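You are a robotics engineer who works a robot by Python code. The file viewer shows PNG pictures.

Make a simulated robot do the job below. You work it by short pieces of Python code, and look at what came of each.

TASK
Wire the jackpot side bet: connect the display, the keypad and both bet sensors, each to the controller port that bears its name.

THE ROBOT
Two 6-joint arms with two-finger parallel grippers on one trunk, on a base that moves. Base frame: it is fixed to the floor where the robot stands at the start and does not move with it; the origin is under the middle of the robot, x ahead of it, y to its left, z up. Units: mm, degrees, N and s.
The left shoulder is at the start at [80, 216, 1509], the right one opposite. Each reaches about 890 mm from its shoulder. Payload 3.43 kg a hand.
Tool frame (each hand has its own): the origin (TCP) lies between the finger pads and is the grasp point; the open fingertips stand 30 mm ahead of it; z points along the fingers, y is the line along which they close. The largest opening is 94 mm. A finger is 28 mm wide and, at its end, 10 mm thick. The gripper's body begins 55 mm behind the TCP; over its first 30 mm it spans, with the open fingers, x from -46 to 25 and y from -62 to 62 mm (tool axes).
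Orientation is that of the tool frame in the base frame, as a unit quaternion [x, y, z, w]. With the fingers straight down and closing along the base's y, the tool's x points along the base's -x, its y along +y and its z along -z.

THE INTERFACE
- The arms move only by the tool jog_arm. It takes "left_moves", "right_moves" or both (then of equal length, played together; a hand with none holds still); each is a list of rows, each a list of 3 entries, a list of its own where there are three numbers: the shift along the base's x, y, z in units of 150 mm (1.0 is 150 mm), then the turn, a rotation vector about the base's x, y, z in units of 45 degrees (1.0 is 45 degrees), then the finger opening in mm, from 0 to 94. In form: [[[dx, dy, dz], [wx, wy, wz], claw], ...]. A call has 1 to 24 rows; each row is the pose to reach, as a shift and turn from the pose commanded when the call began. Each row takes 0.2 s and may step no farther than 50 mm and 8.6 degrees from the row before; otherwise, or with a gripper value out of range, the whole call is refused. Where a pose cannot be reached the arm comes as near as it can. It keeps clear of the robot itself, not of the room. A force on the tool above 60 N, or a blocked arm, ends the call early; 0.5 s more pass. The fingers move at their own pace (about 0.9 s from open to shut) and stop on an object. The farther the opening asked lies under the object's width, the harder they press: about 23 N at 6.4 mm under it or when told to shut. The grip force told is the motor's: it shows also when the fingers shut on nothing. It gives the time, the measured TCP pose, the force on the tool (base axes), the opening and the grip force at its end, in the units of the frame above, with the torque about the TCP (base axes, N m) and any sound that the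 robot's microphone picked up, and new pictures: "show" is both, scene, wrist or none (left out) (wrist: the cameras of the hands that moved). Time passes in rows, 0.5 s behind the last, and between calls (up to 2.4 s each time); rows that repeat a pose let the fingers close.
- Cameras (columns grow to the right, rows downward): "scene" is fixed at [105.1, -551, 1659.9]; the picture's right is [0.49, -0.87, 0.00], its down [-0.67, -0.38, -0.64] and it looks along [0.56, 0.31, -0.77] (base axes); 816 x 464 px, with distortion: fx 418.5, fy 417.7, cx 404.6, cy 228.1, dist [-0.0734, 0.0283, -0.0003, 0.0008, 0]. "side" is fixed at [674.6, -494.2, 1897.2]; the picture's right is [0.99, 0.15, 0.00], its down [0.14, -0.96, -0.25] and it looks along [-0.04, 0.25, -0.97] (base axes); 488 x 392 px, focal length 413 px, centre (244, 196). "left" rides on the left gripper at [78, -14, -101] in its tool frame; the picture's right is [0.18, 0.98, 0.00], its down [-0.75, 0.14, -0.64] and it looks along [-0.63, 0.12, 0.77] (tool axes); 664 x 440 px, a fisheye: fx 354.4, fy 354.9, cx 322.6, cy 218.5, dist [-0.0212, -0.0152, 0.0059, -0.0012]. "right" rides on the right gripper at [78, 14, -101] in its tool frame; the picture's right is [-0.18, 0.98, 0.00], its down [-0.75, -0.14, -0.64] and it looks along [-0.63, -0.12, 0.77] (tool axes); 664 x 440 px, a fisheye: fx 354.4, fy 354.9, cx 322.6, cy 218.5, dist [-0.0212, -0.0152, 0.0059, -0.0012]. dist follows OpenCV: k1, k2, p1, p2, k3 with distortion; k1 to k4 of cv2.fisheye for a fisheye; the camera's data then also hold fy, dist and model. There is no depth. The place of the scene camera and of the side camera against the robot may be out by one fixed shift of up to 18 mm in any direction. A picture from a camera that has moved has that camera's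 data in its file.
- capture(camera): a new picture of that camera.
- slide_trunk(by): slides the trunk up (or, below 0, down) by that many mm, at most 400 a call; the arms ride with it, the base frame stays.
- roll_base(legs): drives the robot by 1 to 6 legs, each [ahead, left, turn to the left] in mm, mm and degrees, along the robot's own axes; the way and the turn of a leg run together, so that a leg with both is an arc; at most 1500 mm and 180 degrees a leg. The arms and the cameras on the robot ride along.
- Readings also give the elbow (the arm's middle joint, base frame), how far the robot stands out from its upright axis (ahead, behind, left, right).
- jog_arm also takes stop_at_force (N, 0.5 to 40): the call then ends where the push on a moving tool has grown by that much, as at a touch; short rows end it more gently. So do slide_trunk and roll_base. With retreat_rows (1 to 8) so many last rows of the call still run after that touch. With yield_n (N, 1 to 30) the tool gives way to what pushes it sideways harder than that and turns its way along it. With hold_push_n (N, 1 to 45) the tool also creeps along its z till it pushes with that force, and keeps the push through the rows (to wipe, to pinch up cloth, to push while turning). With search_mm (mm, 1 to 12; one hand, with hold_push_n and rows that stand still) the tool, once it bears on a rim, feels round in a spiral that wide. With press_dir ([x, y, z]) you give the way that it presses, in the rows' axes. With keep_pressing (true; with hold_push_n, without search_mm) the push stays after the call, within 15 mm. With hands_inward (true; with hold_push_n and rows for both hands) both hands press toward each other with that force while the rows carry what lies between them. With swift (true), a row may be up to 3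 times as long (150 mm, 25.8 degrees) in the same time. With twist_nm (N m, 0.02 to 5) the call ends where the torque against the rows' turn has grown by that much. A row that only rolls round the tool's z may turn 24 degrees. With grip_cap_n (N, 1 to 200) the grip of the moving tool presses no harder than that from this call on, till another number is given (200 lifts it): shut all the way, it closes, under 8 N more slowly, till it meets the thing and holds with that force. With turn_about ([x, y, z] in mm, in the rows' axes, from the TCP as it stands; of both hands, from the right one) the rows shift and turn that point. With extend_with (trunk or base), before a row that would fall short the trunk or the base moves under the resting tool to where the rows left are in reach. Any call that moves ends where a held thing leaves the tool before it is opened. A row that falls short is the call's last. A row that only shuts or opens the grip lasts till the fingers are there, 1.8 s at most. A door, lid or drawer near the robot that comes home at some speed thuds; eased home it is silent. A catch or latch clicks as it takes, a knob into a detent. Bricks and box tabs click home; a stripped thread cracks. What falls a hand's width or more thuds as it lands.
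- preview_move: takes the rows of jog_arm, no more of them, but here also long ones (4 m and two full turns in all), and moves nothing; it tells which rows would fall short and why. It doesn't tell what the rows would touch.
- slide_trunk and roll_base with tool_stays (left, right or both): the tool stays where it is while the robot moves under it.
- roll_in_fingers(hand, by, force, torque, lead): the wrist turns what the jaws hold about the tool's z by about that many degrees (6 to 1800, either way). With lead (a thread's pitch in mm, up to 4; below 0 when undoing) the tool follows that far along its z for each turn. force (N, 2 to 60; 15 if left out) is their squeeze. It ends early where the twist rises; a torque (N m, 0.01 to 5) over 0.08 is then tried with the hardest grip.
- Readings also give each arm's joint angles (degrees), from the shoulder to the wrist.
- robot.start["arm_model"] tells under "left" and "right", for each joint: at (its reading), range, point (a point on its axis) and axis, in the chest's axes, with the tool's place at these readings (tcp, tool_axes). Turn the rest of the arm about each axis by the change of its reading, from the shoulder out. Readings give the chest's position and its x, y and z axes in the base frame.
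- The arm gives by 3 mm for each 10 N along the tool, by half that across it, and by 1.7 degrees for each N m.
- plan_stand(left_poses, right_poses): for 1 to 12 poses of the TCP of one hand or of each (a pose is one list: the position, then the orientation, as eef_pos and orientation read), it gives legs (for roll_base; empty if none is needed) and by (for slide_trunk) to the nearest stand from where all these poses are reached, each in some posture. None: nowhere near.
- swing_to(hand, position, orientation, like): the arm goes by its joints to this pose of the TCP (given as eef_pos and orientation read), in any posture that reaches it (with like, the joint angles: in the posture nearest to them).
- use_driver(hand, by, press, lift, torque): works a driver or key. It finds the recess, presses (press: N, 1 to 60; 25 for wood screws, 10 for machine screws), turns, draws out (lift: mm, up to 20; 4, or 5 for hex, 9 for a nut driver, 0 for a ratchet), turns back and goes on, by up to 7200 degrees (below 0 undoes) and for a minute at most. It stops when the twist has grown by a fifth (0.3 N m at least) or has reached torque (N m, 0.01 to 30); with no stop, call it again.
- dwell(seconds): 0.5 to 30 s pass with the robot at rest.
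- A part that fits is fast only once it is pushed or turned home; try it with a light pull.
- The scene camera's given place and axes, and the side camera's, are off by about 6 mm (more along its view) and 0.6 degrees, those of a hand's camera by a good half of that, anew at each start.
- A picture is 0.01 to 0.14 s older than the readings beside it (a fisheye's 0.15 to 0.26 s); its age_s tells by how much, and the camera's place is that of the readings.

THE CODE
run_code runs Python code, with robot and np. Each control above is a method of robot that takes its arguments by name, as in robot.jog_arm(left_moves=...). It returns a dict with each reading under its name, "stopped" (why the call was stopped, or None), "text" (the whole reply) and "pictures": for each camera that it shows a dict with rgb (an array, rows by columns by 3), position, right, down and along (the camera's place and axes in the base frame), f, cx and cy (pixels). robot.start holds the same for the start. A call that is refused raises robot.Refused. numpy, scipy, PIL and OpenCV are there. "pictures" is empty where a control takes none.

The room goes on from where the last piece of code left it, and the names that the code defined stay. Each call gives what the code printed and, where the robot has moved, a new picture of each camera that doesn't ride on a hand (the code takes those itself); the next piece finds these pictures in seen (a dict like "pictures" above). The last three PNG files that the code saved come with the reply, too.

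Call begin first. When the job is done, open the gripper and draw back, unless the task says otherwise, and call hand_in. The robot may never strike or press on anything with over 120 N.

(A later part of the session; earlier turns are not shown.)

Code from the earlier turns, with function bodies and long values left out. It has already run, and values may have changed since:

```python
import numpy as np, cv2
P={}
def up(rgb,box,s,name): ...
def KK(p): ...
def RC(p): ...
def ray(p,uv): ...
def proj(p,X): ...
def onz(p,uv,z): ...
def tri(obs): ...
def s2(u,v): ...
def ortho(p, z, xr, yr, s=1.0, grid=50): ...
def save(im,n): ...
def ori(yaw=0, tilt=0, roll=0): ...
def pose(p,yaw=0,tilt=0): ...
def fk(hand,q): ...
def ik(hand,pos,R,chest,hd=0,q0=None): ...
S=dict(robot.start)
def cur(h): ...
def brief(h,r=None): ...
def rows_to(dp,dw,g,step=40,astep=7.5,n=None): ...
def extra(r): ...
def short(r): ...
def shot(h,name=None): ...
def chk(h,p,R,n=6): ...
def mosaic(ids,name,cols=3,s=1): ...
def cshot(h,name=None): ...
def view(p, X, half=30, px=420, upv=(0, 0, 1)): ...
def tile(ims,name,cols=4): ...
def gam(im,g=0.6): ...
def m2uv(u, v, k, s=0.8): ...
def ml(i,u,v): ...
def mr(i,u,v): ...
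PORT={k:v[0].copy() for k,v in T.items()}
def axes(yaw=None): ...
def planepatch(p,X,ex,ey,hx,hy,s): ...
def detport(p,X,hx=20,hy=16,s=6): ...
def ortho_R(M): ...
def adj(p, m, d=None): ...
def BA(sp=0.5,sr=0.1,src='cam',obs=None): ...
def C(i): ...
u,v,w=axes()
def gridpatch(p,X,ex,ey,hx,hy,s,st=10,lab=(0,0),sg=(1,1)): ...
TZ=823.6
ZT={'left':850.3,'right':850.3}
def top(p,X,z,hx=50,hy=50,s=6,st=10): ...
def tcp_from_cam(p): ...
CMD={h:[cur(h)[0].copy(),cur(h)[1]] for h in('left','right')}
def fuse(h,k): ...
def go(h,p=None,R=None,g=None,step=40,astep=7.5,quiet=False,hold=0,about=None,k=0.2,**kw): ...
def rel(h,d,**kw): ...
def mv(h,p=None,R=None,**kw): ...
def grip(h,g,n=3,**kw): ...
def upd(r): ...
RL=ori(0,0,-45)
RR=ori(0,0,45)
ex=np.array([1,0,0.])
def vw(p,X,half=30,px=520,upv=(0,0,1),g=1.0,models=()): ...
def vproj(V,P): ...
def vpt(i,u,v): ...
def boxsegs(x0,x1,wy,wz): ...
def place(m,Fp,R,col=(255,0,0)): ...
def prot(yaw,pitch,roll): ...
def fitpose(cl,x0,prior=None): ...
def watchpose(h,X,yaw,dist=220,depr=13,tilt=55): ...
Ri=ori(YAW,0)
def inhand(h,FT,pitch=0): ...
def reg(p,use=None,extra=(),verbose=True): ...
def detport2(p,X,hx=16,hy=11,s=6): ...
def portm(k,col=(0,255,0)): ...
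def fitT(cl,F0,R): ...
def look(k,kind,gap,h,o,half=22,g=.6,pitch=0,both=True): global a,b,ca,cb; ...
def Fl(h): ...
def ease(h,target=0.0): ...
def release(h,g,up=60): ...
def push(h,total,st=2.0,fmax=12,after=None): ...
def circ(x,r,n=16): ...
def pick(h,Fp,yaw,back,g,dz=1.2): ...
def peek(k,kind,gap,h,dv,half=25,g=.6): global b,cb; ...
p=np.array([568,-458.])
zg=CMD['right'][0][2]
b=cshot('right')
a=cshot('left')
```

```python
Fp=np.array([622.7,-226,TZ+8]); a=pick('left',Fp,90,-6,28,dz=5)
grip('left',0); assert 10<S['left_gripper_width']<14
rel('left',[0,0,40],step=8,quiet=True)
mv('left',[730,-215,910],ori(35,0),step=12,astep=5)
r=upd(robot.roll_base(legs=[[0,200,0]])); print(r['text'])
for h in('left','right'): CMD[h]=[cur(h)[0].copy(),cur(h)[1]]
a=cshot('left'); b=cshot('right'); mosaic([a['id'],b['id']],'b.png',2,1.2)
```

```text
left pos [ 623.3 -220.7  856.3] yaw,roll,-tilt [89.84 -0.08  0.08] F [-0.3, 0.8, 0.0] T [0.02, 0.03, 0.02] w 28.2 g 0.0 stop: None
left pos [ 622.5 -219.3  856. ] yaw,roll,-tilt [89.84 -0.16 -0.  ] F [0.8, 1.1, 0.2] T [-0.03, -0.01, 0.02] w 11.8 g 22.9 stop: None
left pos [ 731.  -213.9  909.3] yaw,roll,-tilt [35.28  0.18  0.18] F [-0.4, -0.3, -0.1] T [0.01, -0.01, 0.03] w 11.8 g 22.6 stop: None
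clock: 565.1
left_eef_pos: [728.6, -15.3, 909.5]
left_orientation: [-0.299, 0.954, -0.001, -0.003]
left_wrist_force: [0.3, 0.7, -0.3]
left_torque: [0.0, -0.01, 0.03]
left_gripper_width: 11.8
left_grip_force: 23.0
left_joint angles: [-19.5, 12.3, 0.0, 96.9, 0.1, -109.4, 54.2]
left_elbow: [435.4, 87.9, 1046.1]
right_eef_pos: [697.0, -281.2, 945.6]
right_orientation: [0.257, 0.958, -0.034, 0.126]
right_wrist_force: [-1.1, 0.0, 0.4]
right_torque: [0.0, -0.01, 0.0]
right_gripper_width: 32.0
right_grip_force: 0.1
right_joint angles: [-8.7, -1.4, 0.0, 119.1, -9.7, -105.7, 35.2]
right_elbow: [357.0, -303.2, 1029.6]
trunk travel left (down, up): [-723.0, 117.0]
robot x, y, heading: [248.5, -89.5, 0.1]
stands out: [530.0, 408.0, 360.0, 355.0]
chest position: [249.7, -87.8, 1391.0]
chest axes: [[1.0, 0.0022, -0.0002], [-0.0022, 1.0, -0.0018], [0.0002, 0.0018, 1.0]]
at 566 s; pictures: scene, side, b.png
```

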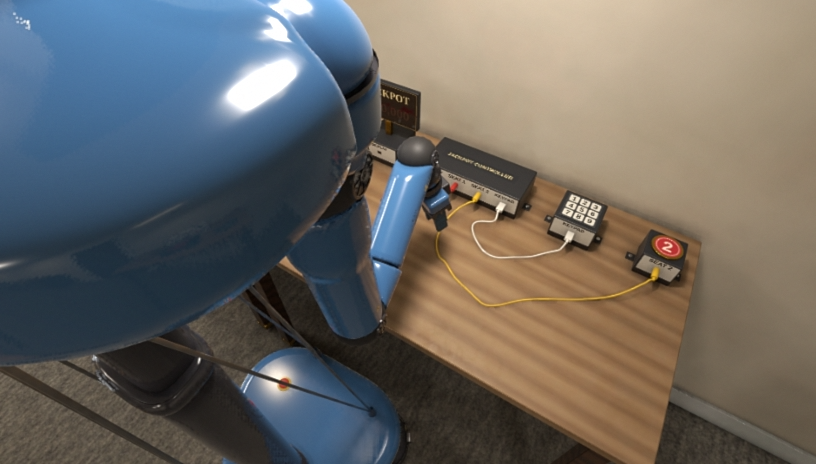

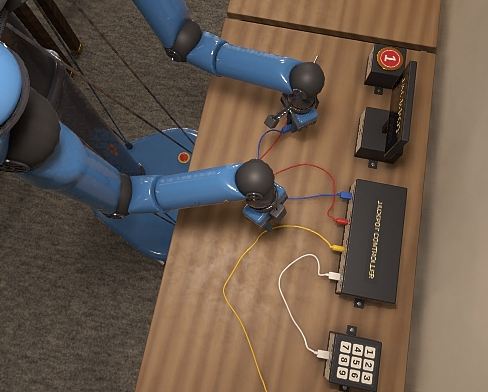

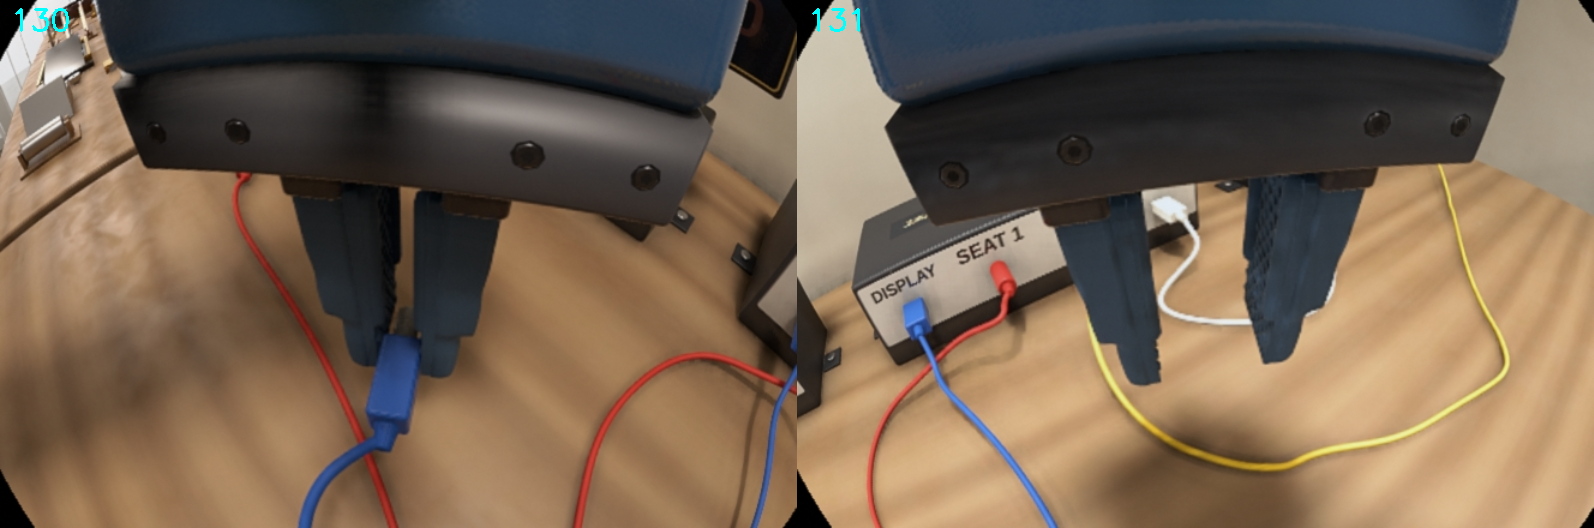

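```python
F=np.array([785,-40,885.])
pl=F+6*ex-RL.apply([0,0,25.5]); pr=F-25*ex-RR.apply([0,0,19])
mv('left',[790,-30,910],ori(0,0),step=12,astep=5,quiet=True)
mv('left',pl,RL,step=15,astep=5)
mv('right',[755,-170,935],ori(0,5,25),g=34,quiet=True)
mv('right',pr-RR.apply([0,0,35]),RR)
a=cshot('left'); b=cshot('right')
m=[place('blue',F,prot(0,0,45))]
tile([vw(C(a),F-15*ex,35,760,upv=ex,models=m),vw(C(b),F-15*ex,35,760,upv=ex,models=m)],'a.png',2)
```

```text
left pos [791.6 -22.7 903.9] yaw,roll,-tilt [  0.09 -45.18  -0.09] F [-0.1, 0.7, -0.3] T [0.03, -0.04, -0.03] w 11.8 g 22.9 stop: None
right pos [761.5 -81.1 923.7] yaw,roll,-tilt [-0.21 45.03  0.21] F [0.5, -0.1, -0.4] T [-0.02, -0.02, 0.02] w 34.1 g 0.1 stop: None
at 574 s; pictures: scene, side, a.png
```

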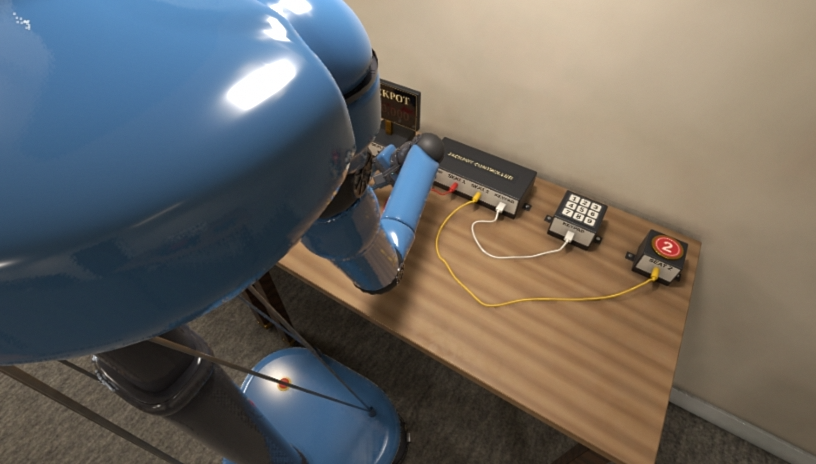

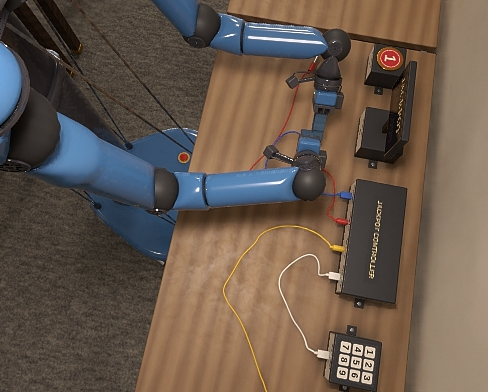

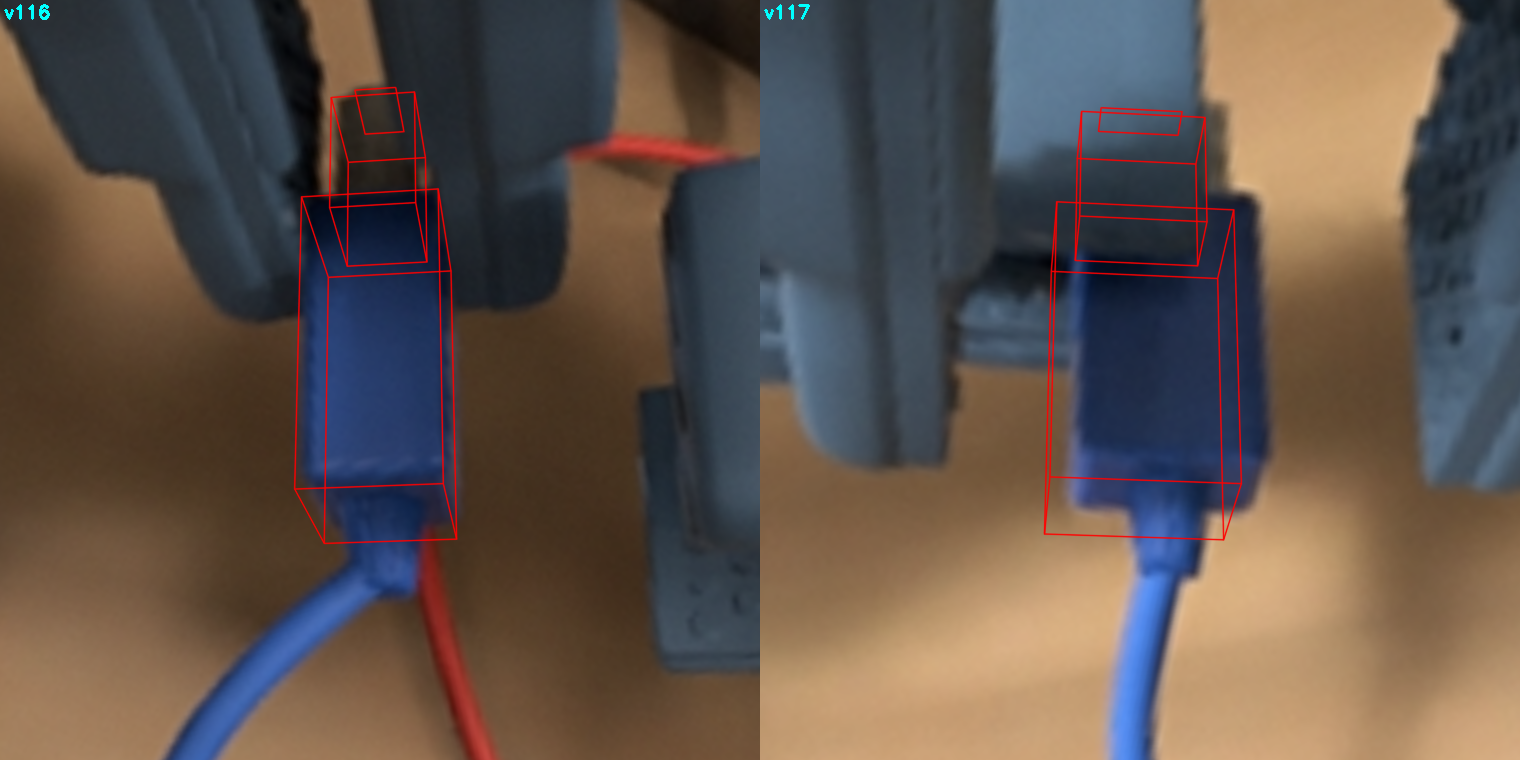

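```python
r=rel('right',RR.apply([0,0,35]),step=4,stop_at_force=4); assert not short(r)
grip('right',0); assert 14<S['right_gripper_width']<19
grip('left',30,quiet=True)
r=rel('left',RL.apply([0,0,-50])+[5,0,0],step=8); brief('right')
mv('left',[790,110,950],ori(-20,20,-15),quiet=True)
mv('left',[800,130,940],ori(-50,45),g=94,quiet=True)
FT=np.array([-25,0,19.0])
mv('right',[810,0,900],Ri,step=12,astep=4)
a=cshot('left'); mosaic([a['id']],'b.png',1,1.5)
def m12(u_,v_): return (663-u_/1.2,439-v_/1.2)
print('sign BL',tri([(C(115),m12(42,287)),(P['scene'],s2(283,150))]))
print('sign BR',tri([(C(115),m12(303,262)),(P['scene'],s2(470,226))]))
print('sign TL',tri([(C(115),m12(37,101)),(P['scene'],s2(279,47))]))
for z in (1391,1350,1310): print(z,ik('right',PORT['D']+8*u-Ri.apply(FT),Ri,np.array([250,-88,z]),0.1),ik('left',PORT['S1']+8*u-Ri.apply(FT),Ri,np.array([250,-88,z]),0.1))
```

```text
right pos [761.9 -54.  897.8] yaw,roll,-tilt [-0.06 45.03  0.15] F [-0.1, 0.5, -0.8] T [0.0, -0.01, -0.01] w 34.1 g 0.1 stop: None
right pos [761.7 -54.9 897.4] yaw,roll,-tilt [-0.27 44.92  0.36] F [0.7, -1.0, 0.4] T [-0.09, 0.04, -0.03] w 16.0 g 23.0 stop: None
left pos [796.2  12.9 937.8] yaw,roll,-tilt [  0.03 -45.03  -0.24] F [0.3, -0.2, -0.4] T [-0.02, -0.01, -0.01] w 30.2 g 0.0 stop: None
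right pos [761.8 -54.6 897.6] yaw,roll,-tilt [-0.   44.82  0.  ] F [0.5, 0.2, -0.4] T [-0.02, -0.03, 0.0] w 16.0 g 23.1 stop: None
right pos [811.5   0.2 899.2] yaw,roll,-tilt [-3.09  0.11  0.12] F [0.3, -0.2, 0.5] T [-0.01, -0.03, 0.0] w 16.0 g 23.3 stop: None
sign BL (array([965.39,  96.35, 943.43]), [4.6, 1.4])
sign BR (array([ 957.79, -106.72,  939.42]), [5.9, 2.0])
sign TL (array([ 955.41,   89.37, 1058.46]), [10.9, 3.6])
1391 (array([-28.,  59.,  12.,   0., -69.,  32.]), 21.6, array([ 619., -147., 1234.])) (array([  8.,  41.,  46.,  -0., -87., -11.]), 0.0, array([ 592.,  166., 1142.]))
1350 (array([-28.,  62.,  12.,   0., -74.,  32.]), 7.4, array([ 626., -143., 1212.])) (array([  8.,  40.,  55.,  -0., -95., -11.]), 0.0, array([ 588.,  166., 1096.]))
1310 (array([-28.,  58.,  27.,   0., -85.,  32.]), 0.0, array([ 618., -147., 1151.])) (array([   8.,   40.,   62.,   -0., -102.,  -11.]), 0.0, array([ 589.,  166., 1058.]))
at 587 s; pictures: scene, side, b.png
```

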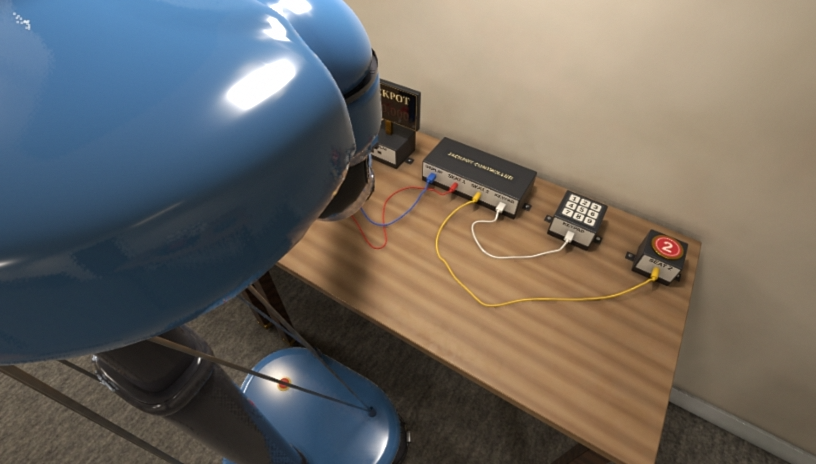

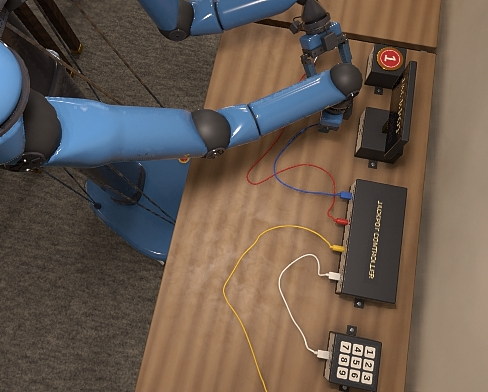

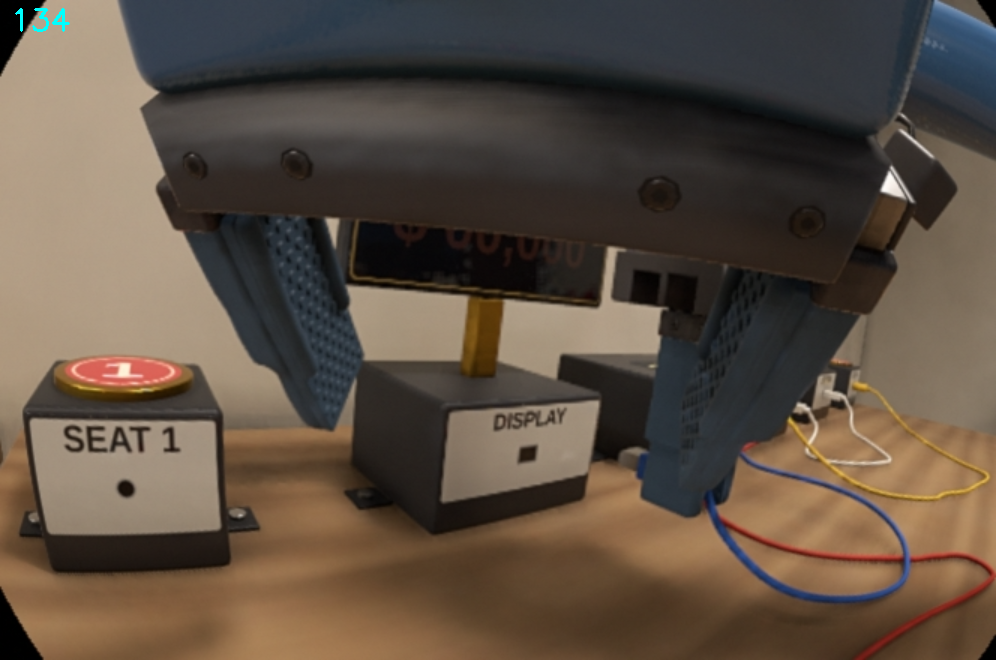

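```python
for k in('D','S1'):
    o,_=detport2(C(a),PORT[k]); print(k,o['X']-PORT[k],o['size'])
c=reg(a)
p,R=watchpose('left',PORT['D']-15*u,-70,225,15,53); print(p,chk('left',p,R))
mv('left',p+[-40,30,15],R,g=0,quiet=True)
mv('right',[835,4,890],Ri,step=12,quiet=True)
r=upd(robot.slide_trunk(by=-95,tool_stays='both')); brief('left'); brief('right'); print(S['chest position'])
for h in('left','right'): fuse(h,0.5)
mv('right',PORT['D']-30*u-Ri.apply(FT),Ri,step=8)
mv('left',p,R)
look('D','blue',30,'right','left',25)
```

```text
D [ 0.07  1.43 -0.72] (np.float64(12.825734672312123), np.float64(9.130838181899087))
S1 [ 0.05  1.05 -0.7 ] (np.float64(6.653786641777097), np.float64(6.524698063039474))
reg 134 ['D', 'S1'] [-0.18 -0.67  0.57 -0.05 -0.04 -0.08] res [-0.05  0.02 -0.02  0.02]
[879.37  92.76 923.32] (0, np.float64(1040.0), array([ 14.,  26.,  65.,  53., -85., -86.]))
left pos [839.5 120.5 939.4] yaw,roll,-tilt [-70.04  -0.13 -53.03] F [0.3, -0.8, -0.3] T [-0.02, -0.02, 0.02] w 0.2 g 18.0 stop: None
right pos [836.    3.8 889.3] yaw,roll,-tilt [-3.09 -0.    0.11] F [0.3, -0.5, -0.4] T [0.0, 0.02, 0.0] w 16.0 g 23.4 stop: None
[250.4, -90.4, 1298.5]
right pos [855.4   4.  882.1] yaw,roll,-tilt [-3.09 -0.    0.11] F [-0.6, 0.0, -0.6] T [0.02, 0.0, -0.03] w 16.0 g 23.1 stop: None
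left pos [879.2  92.2 922.6] yaw,roll,-tilt [-70.04  -0.13 -53.03] F [0.7, -1.3, -0.1] T [0.01, 0.03, 0.02] w 0.2 g 18.0 stop: None
reg 135 ['D'] [-0.1  -0.35  1.   -0.09 -0.03 -0.02] res [-0.02  0.06]
reg 136 [] [0. 0. 0. 0. 0. 0.] res []
at 594 s; pictures: scene, side, a.png
```

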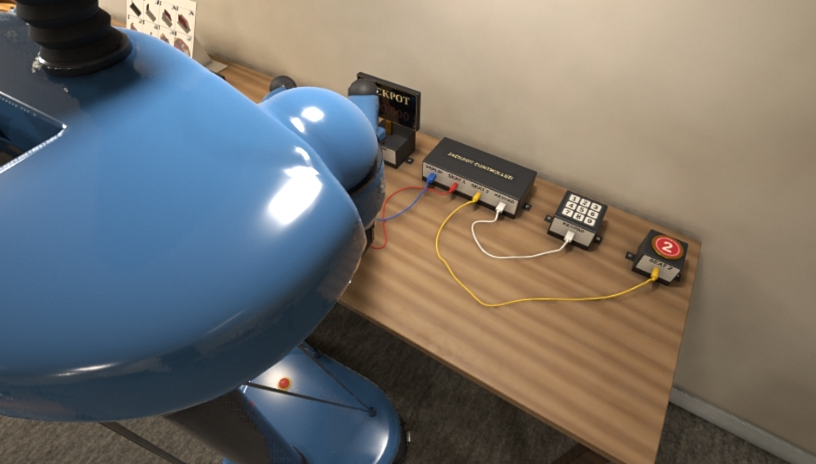

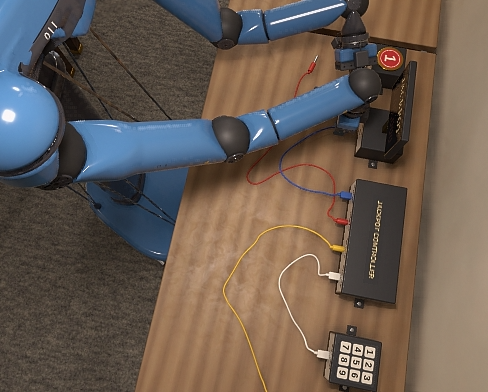

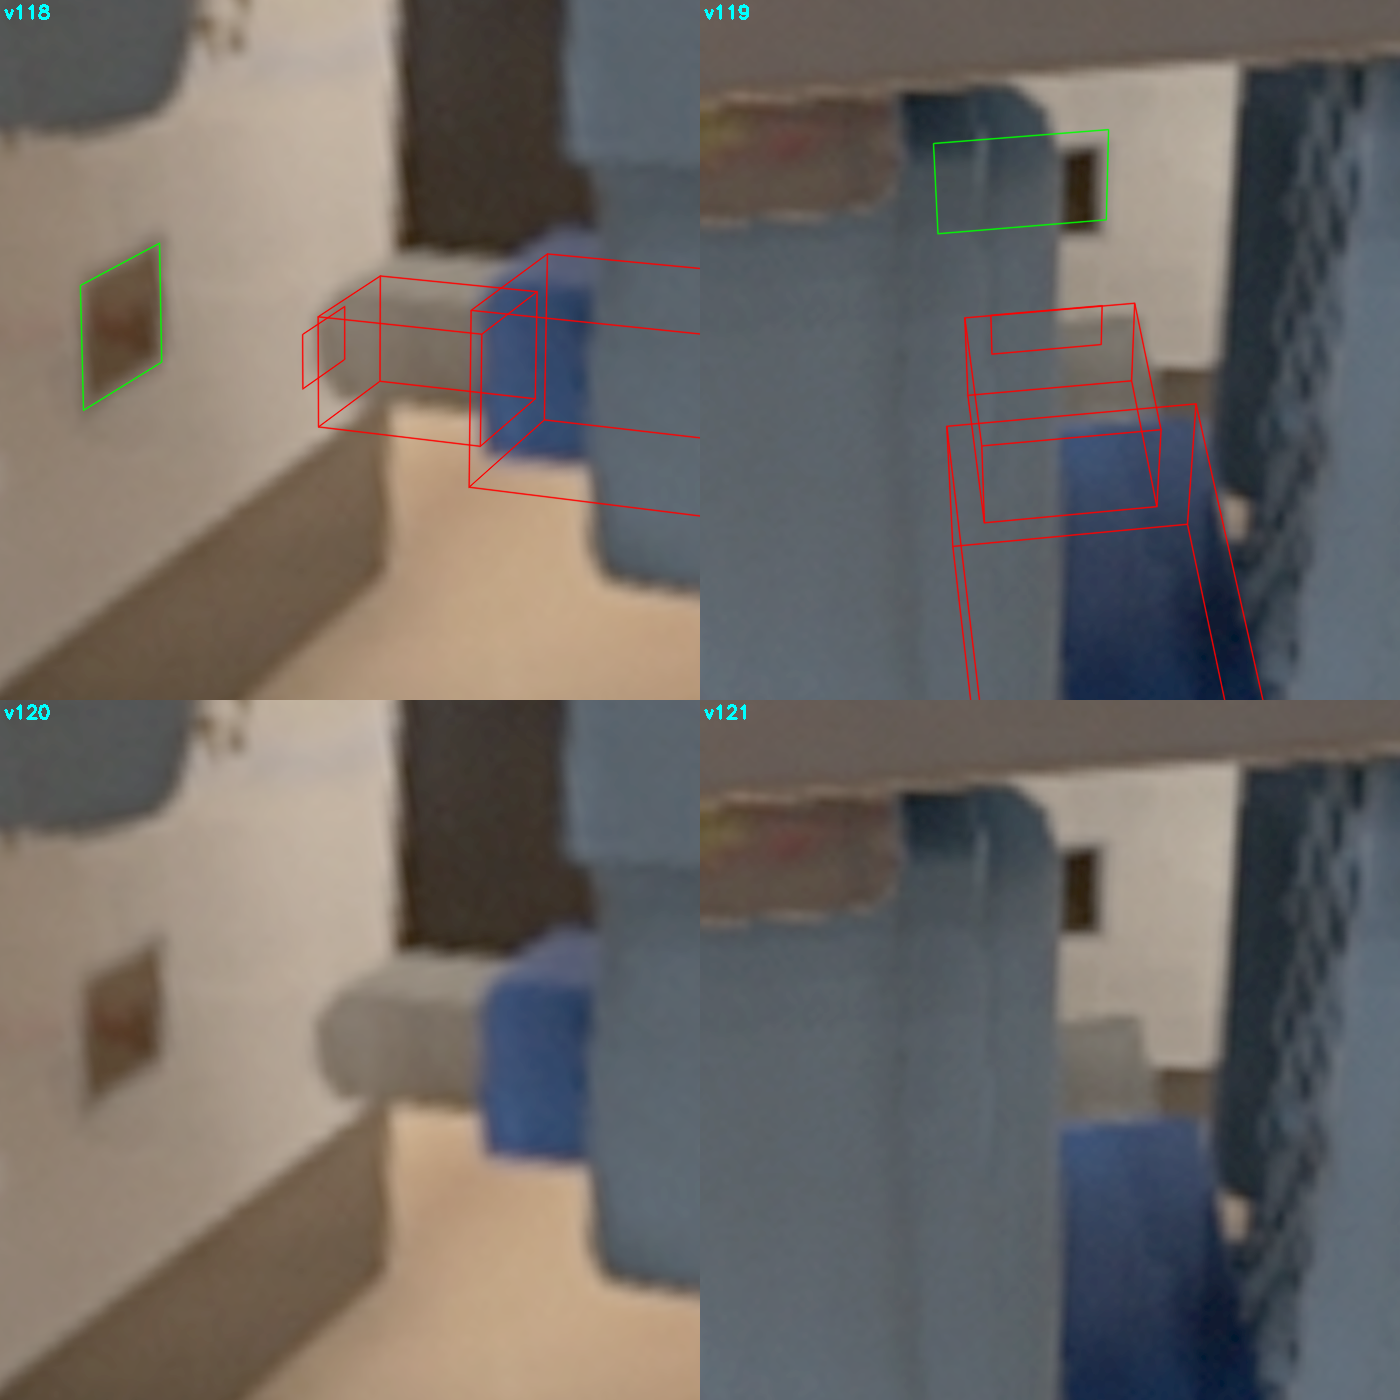

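```python
rel('right',12.7*u+0.7*v-1.8*w,step=3)
look('D','blue',18,'right','left',20)
```

```text
right pos [869.    5.7 881.4] yaw,roll,-tilt [-3.09 -0.    0.11] F [-0.2, -0.5, -0.1] T [-0.02, -0.01, 0.0] w 16.0 g 22.8 stop: None
reg 137 [] [0. 0. 0. 0. 0. 0.] res []
reg 138 [] [0. 0. 0. 0. 0. 0.] res []
at 597 s; pictures: scene, side, a.png
```

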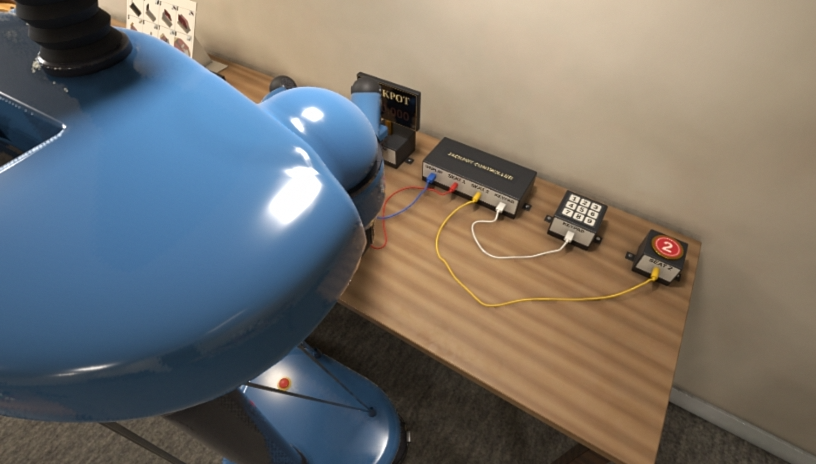

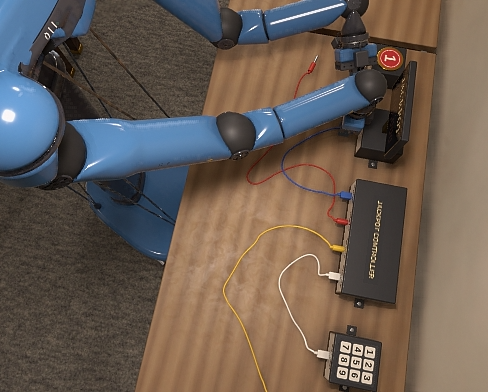

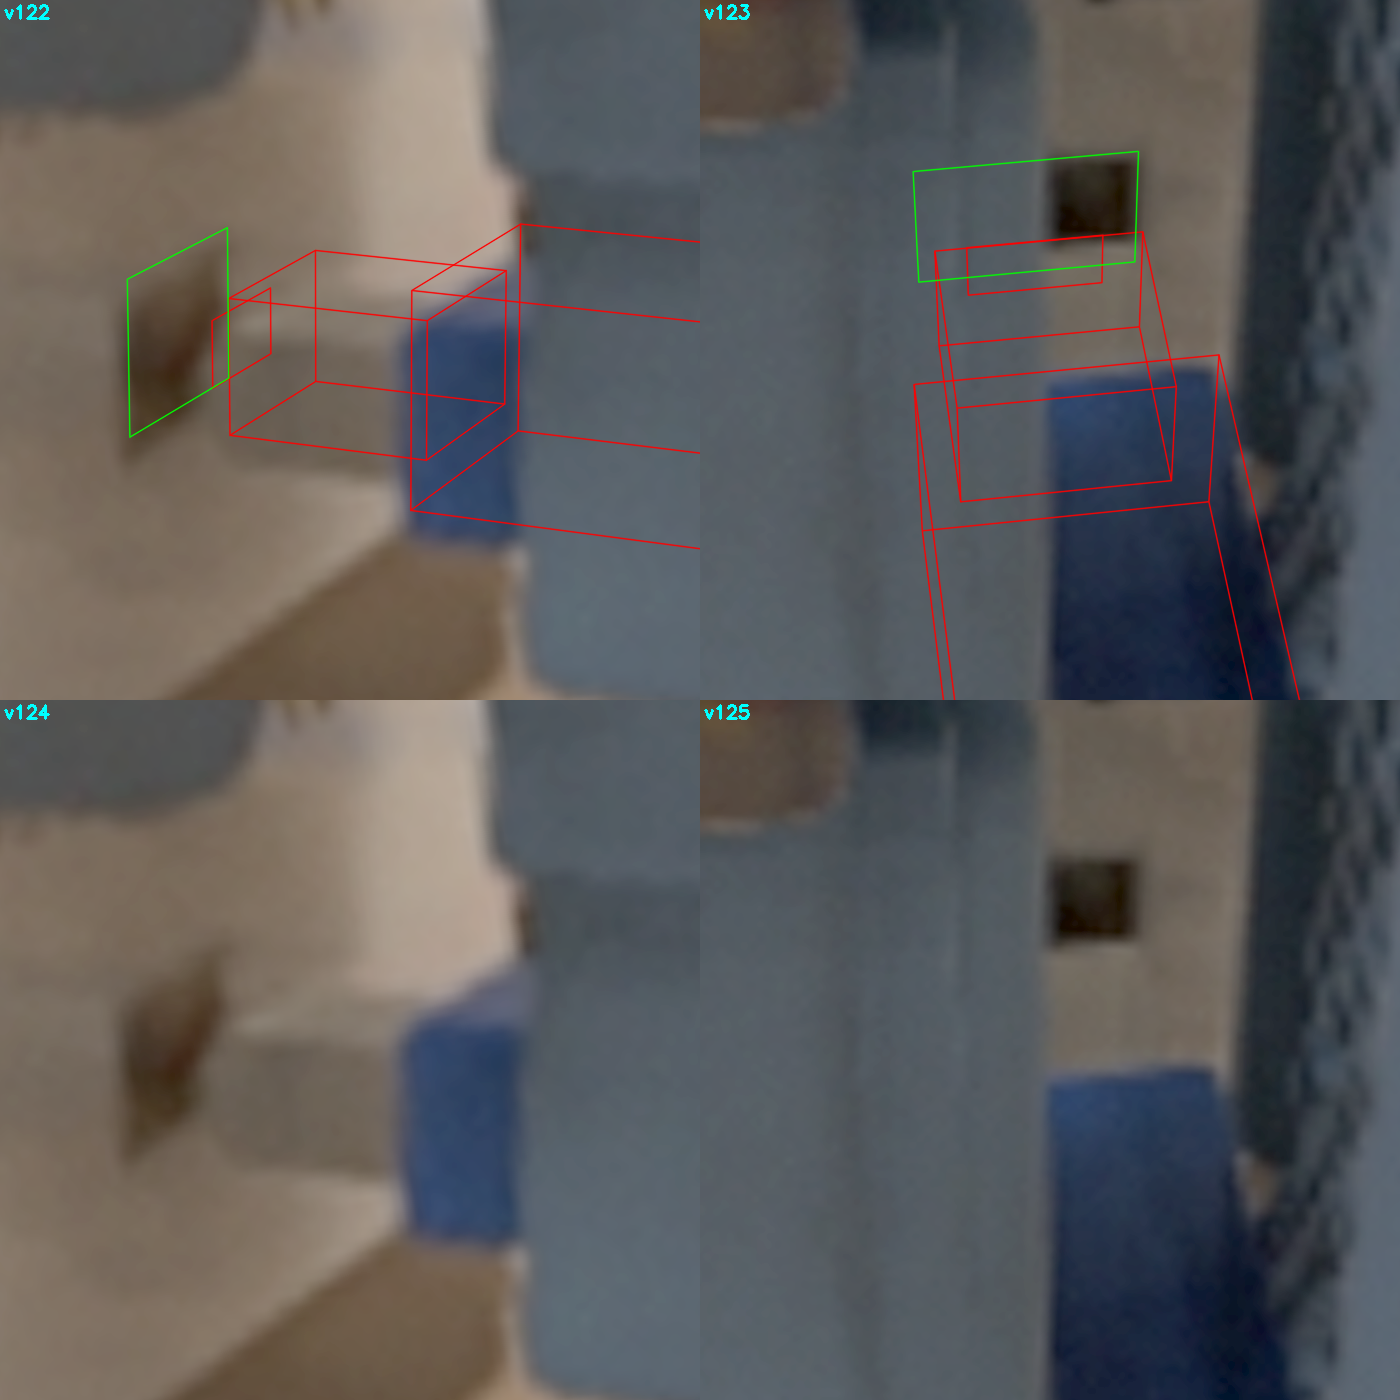

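```python
rel('right',-0.3*v+0.4*w,quiet=True)
print(push('right',8,2,7))
if np.linalg.norm(Fl('right'))<6: print(push('right',26,2,21,after=14))
look('D','blue',0,'right','left',22,both=False)
```

```text
cmd 2.0 meas 2.1 F [-0.44  0.68 -0.7 ] T [0.02, 0.0, -0.02] w 16.0
cmd 4.0 meas 3.8 F [-0.47 -0.53  0.4 ] T [-0.03, -0.02, 0.04] w 16.0
cmd 6.0 meas 6.0 F [-1.21  0.24 -0.9 ] T [0.03, 0.02, 0.02] w 16.0
cmd 8.0 meas 7.6 F [-2.2   1.79 -0.6 ] T [0.04, 0.04, 0.03] w 16.0
False
cmd 2.0 meas 0.8 F [-4.81  0.05  1.1 ] T [-0.01, 0.02, 0.0] w 16.0
cmd 4.0 meas 1.9 F [-4.    1.89  0.3 ] T [0.0, 0.08, 0.05] w 16.0
cmd 6.0 meas 2.9 F [-4.77  1.25  0.3 ] T [0.05, 0.06, 0.01] w 16.0
cmd 8.0 meas 4.6 F [-8.86  0.84  0.6 ] T [-0.01, 0.13, 0.04] w 16.0
cmd 10.0 meas 5.6 F [-11.    -0.38   2.3 ] T [-0.02, 0.15, 0.01] w 16.0
  >> heard: snap
cmd 12.0 meas 9.1 F [-8.52  0.15 -0.3 ] T [-0.02, 0.15, -0.03] w 16.0
cmd 14.0 meas 8.8 F [-11.79  -0.42   2.4 ] T [0.03, 0.11, -0.03] w 16.0
cmd 16.0 meas 8.9 F [-14.8   -0.47   2.  ] T [0.03, 0.19, -0.06] w 16.0
True
reg 139 [] [0. 0. 0. 0. 0. 0.] res []
reg 140 [] [0. 0. 0. 0. 0. 0.] res []
at 609 s; pictures: scene, side, a.png
```

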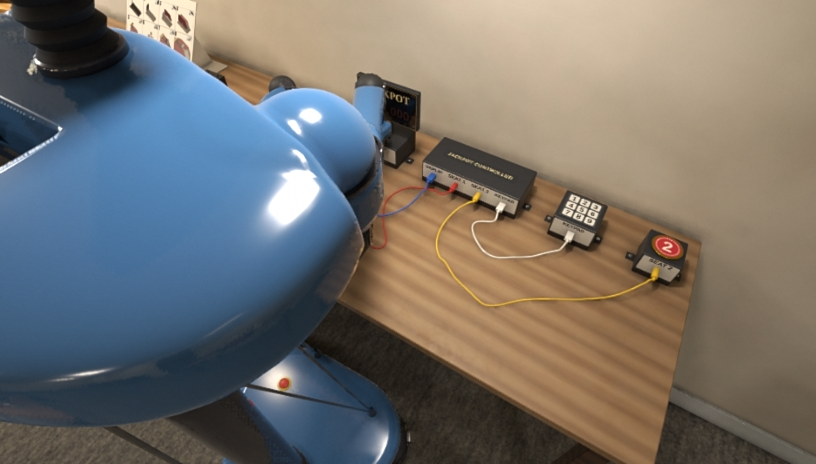

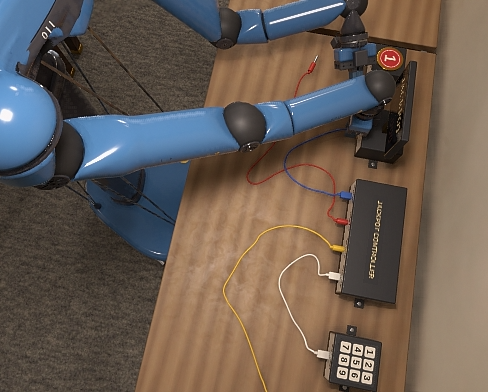

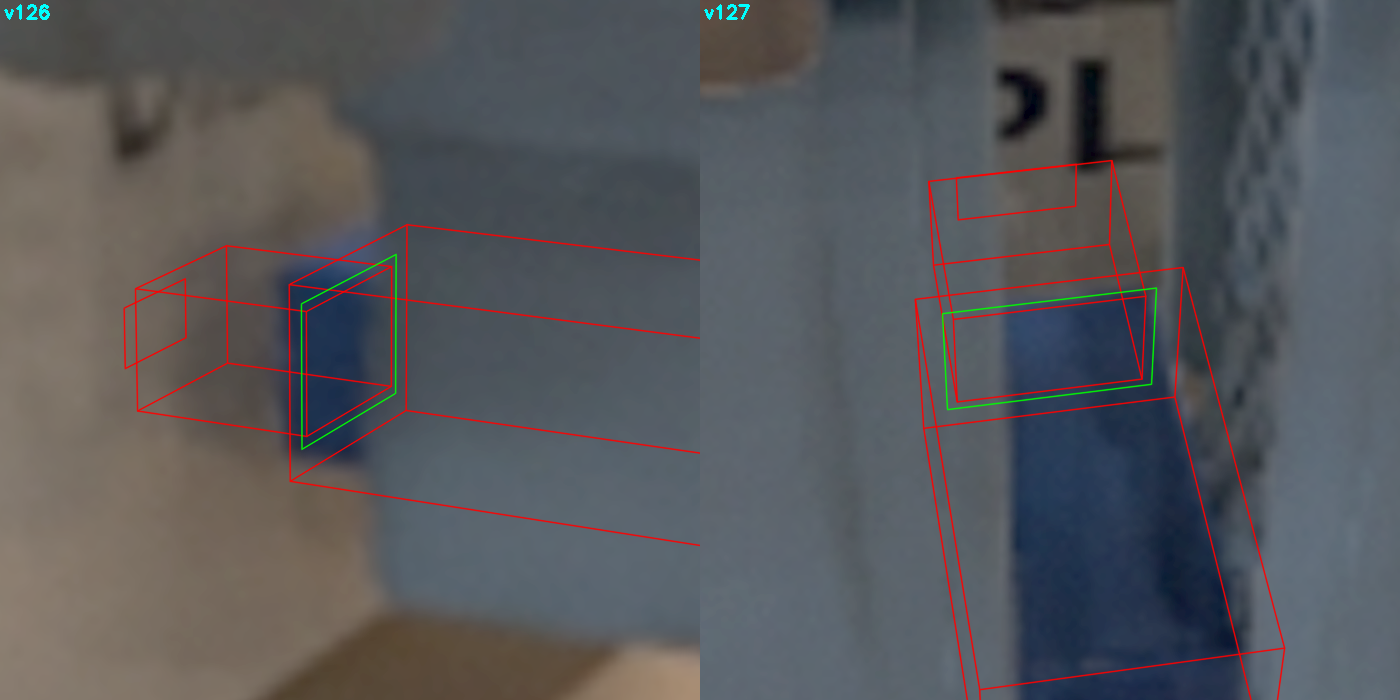

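```python
release('right',32,45)
a=cshot('left'); b=cshot('right')
tile([vw(C(a),PORT['D']-12*u,30,600,g=.8),vw(C(b),PORT['D']-12*u,30,600,g=.8)],'b.png',2)
mv('left',[810,150,935],ori(-55,45),quiet=True)
mv('right',[810,-100,935],ori(0,15),quiet=True)
r=upd(robot.slide_trunk(by=55)); print(S['chest position'])
for h in('left','right'): CMD[h]=[cur(h)[0].copy(),cur(h)[1]]
mv('right',[760,-200,975],ori(20,25),quiet=True)
mv('left',[780,170,945],ori(0,20),g=70,quiet=True)
mv('left',[762,188,890],ori(72,0))
a=cshot('left')
save(top(a,(765,205),TZ+6.5,60,45,8),'a.png')
```

```text
eased [ 1.8  1.9 -1.5] [884.8   3.1 880.9]
eased [ 0.13 -0.59 -1.2 ] [884.8   3.1 880.9]
right pos [885.1   3.5 926.2] yaw,roll,-tilt [-2.86  0.   -0.11] F [-0.2, 0.4, 1.2] T [0.0, -0.02, -0.01] w 31.8 g 0.1 stop: None
[249.1, -90.0, 1352.1]
left pos [763.3 188.4 889.1] yaw,roll,-tilt [72.02  0.14 -0.39] F [-0.7, 0.2, 0.0] T [0.02, -0.01, 0.0] w 70.3 g 0.0 stop: None
at 625 s; pictures: scene, side, b.png, a.png
```

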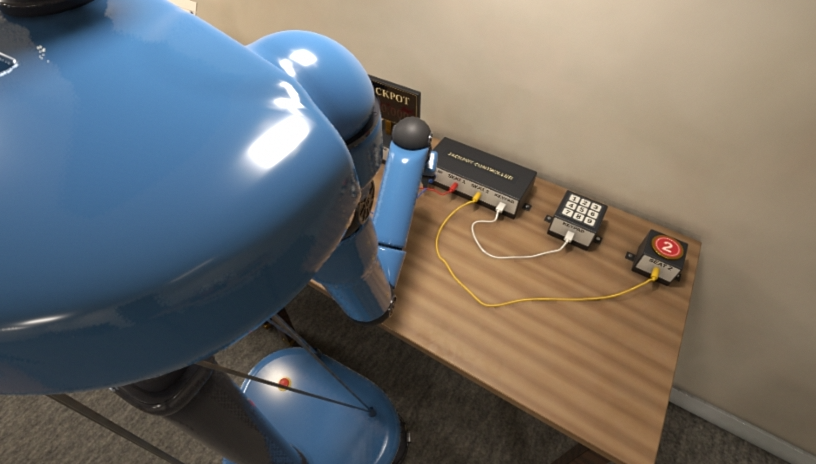

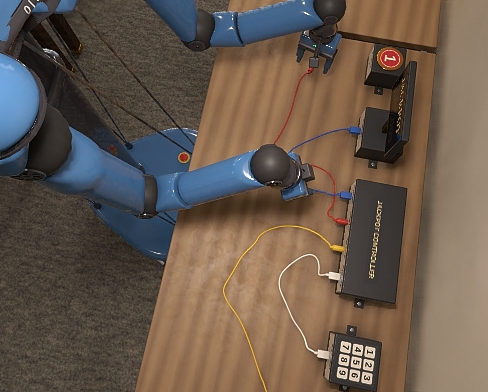

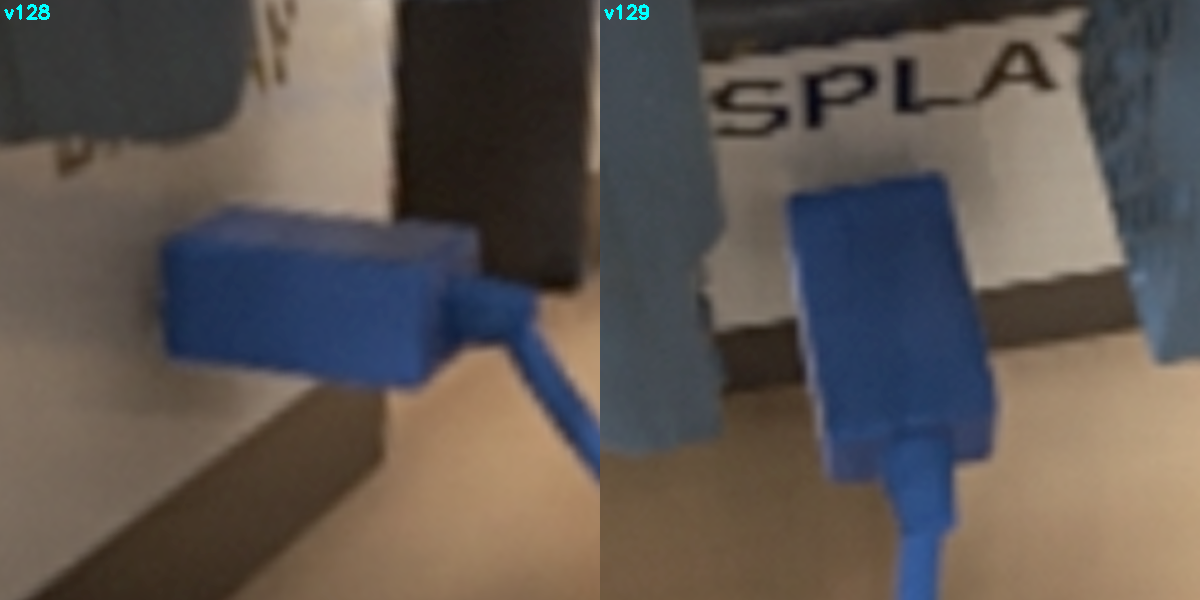

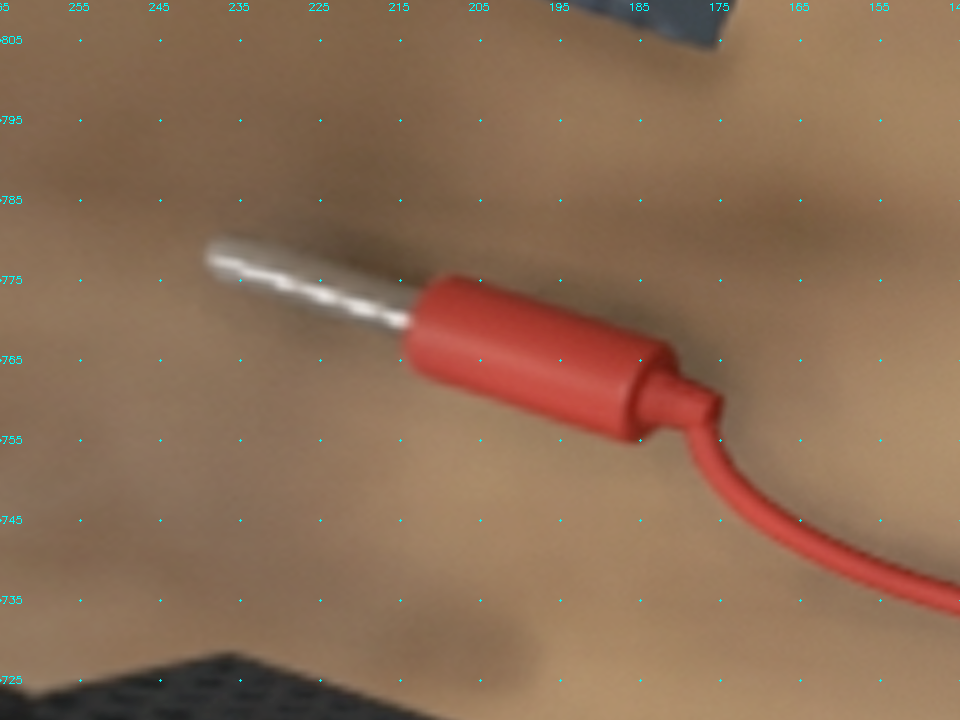

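```python
Fp=np.array([769.3,210.2,TZ+6.5]); a=pick('left',Fp,72.5,19,27,dz=1.5)
grip('left',0); assert 11<S['left_gripper_width']<14
FT=CMD['left'][1].inv().apply(Fp-CMD['left'][0]); FT+=[-1.5,0,1.3]; print(FT)
rel('left',[0,0,38],step=8,quiet=True)
mv('left',[820,210,890],ori(20,0),step=12,astep=5,quiet=True)
mv('left',PORT['S1']-45*u-Ri.apply(FT),Ri,step=12,astep=5)
p,R=watchpose('right',PORT['S1']-20*u,68,235,16,52); print(p,chk('right',p,R))
mv('right',p+[-60,-70,30],R,g=0,quiet=True); mv('right',p,R)
look('S1','jack',45,'left','right',35)
```

```text
left pos [764.5 191.3 851.6] yaw,roll,-tilt [72.75 -0.07 -0.09] F [0.5, -0.5, -0.3] T [0.03, -0.03, 0.01] w 27.7 g 0.1 stop: None
left pos [764.1 192.6 852.5] yaw,roll,-tilt [72.75 -0.07 -0.09] F [0.7, -0.7, -0.2] T [0.01, 0.01, -0.03] w 12.9 g 22.4 stop: None
[-20.59   0.21  22.97]
left pos [855.5 213.4 886.7] yaw,roll,-tilt [-3.09  0.11  0.12] F [0.5, -0.5, -0.4] T [-0.01, -0.02, 0.01] w 12.9 g 22.3 stop: None
[878.2  115.39 926.85] (0, np.float64(1001.0), array([-29.,  35.,  57.,  38., -54., -51.]))
right pos [878.1 115.3 926.4] yaw,roll,-tilt [ 67.72   0.12 -52.22] F [0.5, 0.3, 0.4] T [0.04, 0.01, 0.06] w 0.0 g 18.4 stop: None
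reg 145 ['S1'] [-0.92  0.6   0.42  0.05  0.01  0.1 ] res [0.07 0.02]
reg 146 [] [0. 0. 0. 0. 0. 0.] res []
at 639 s; pictures: scene, side, a.png
```

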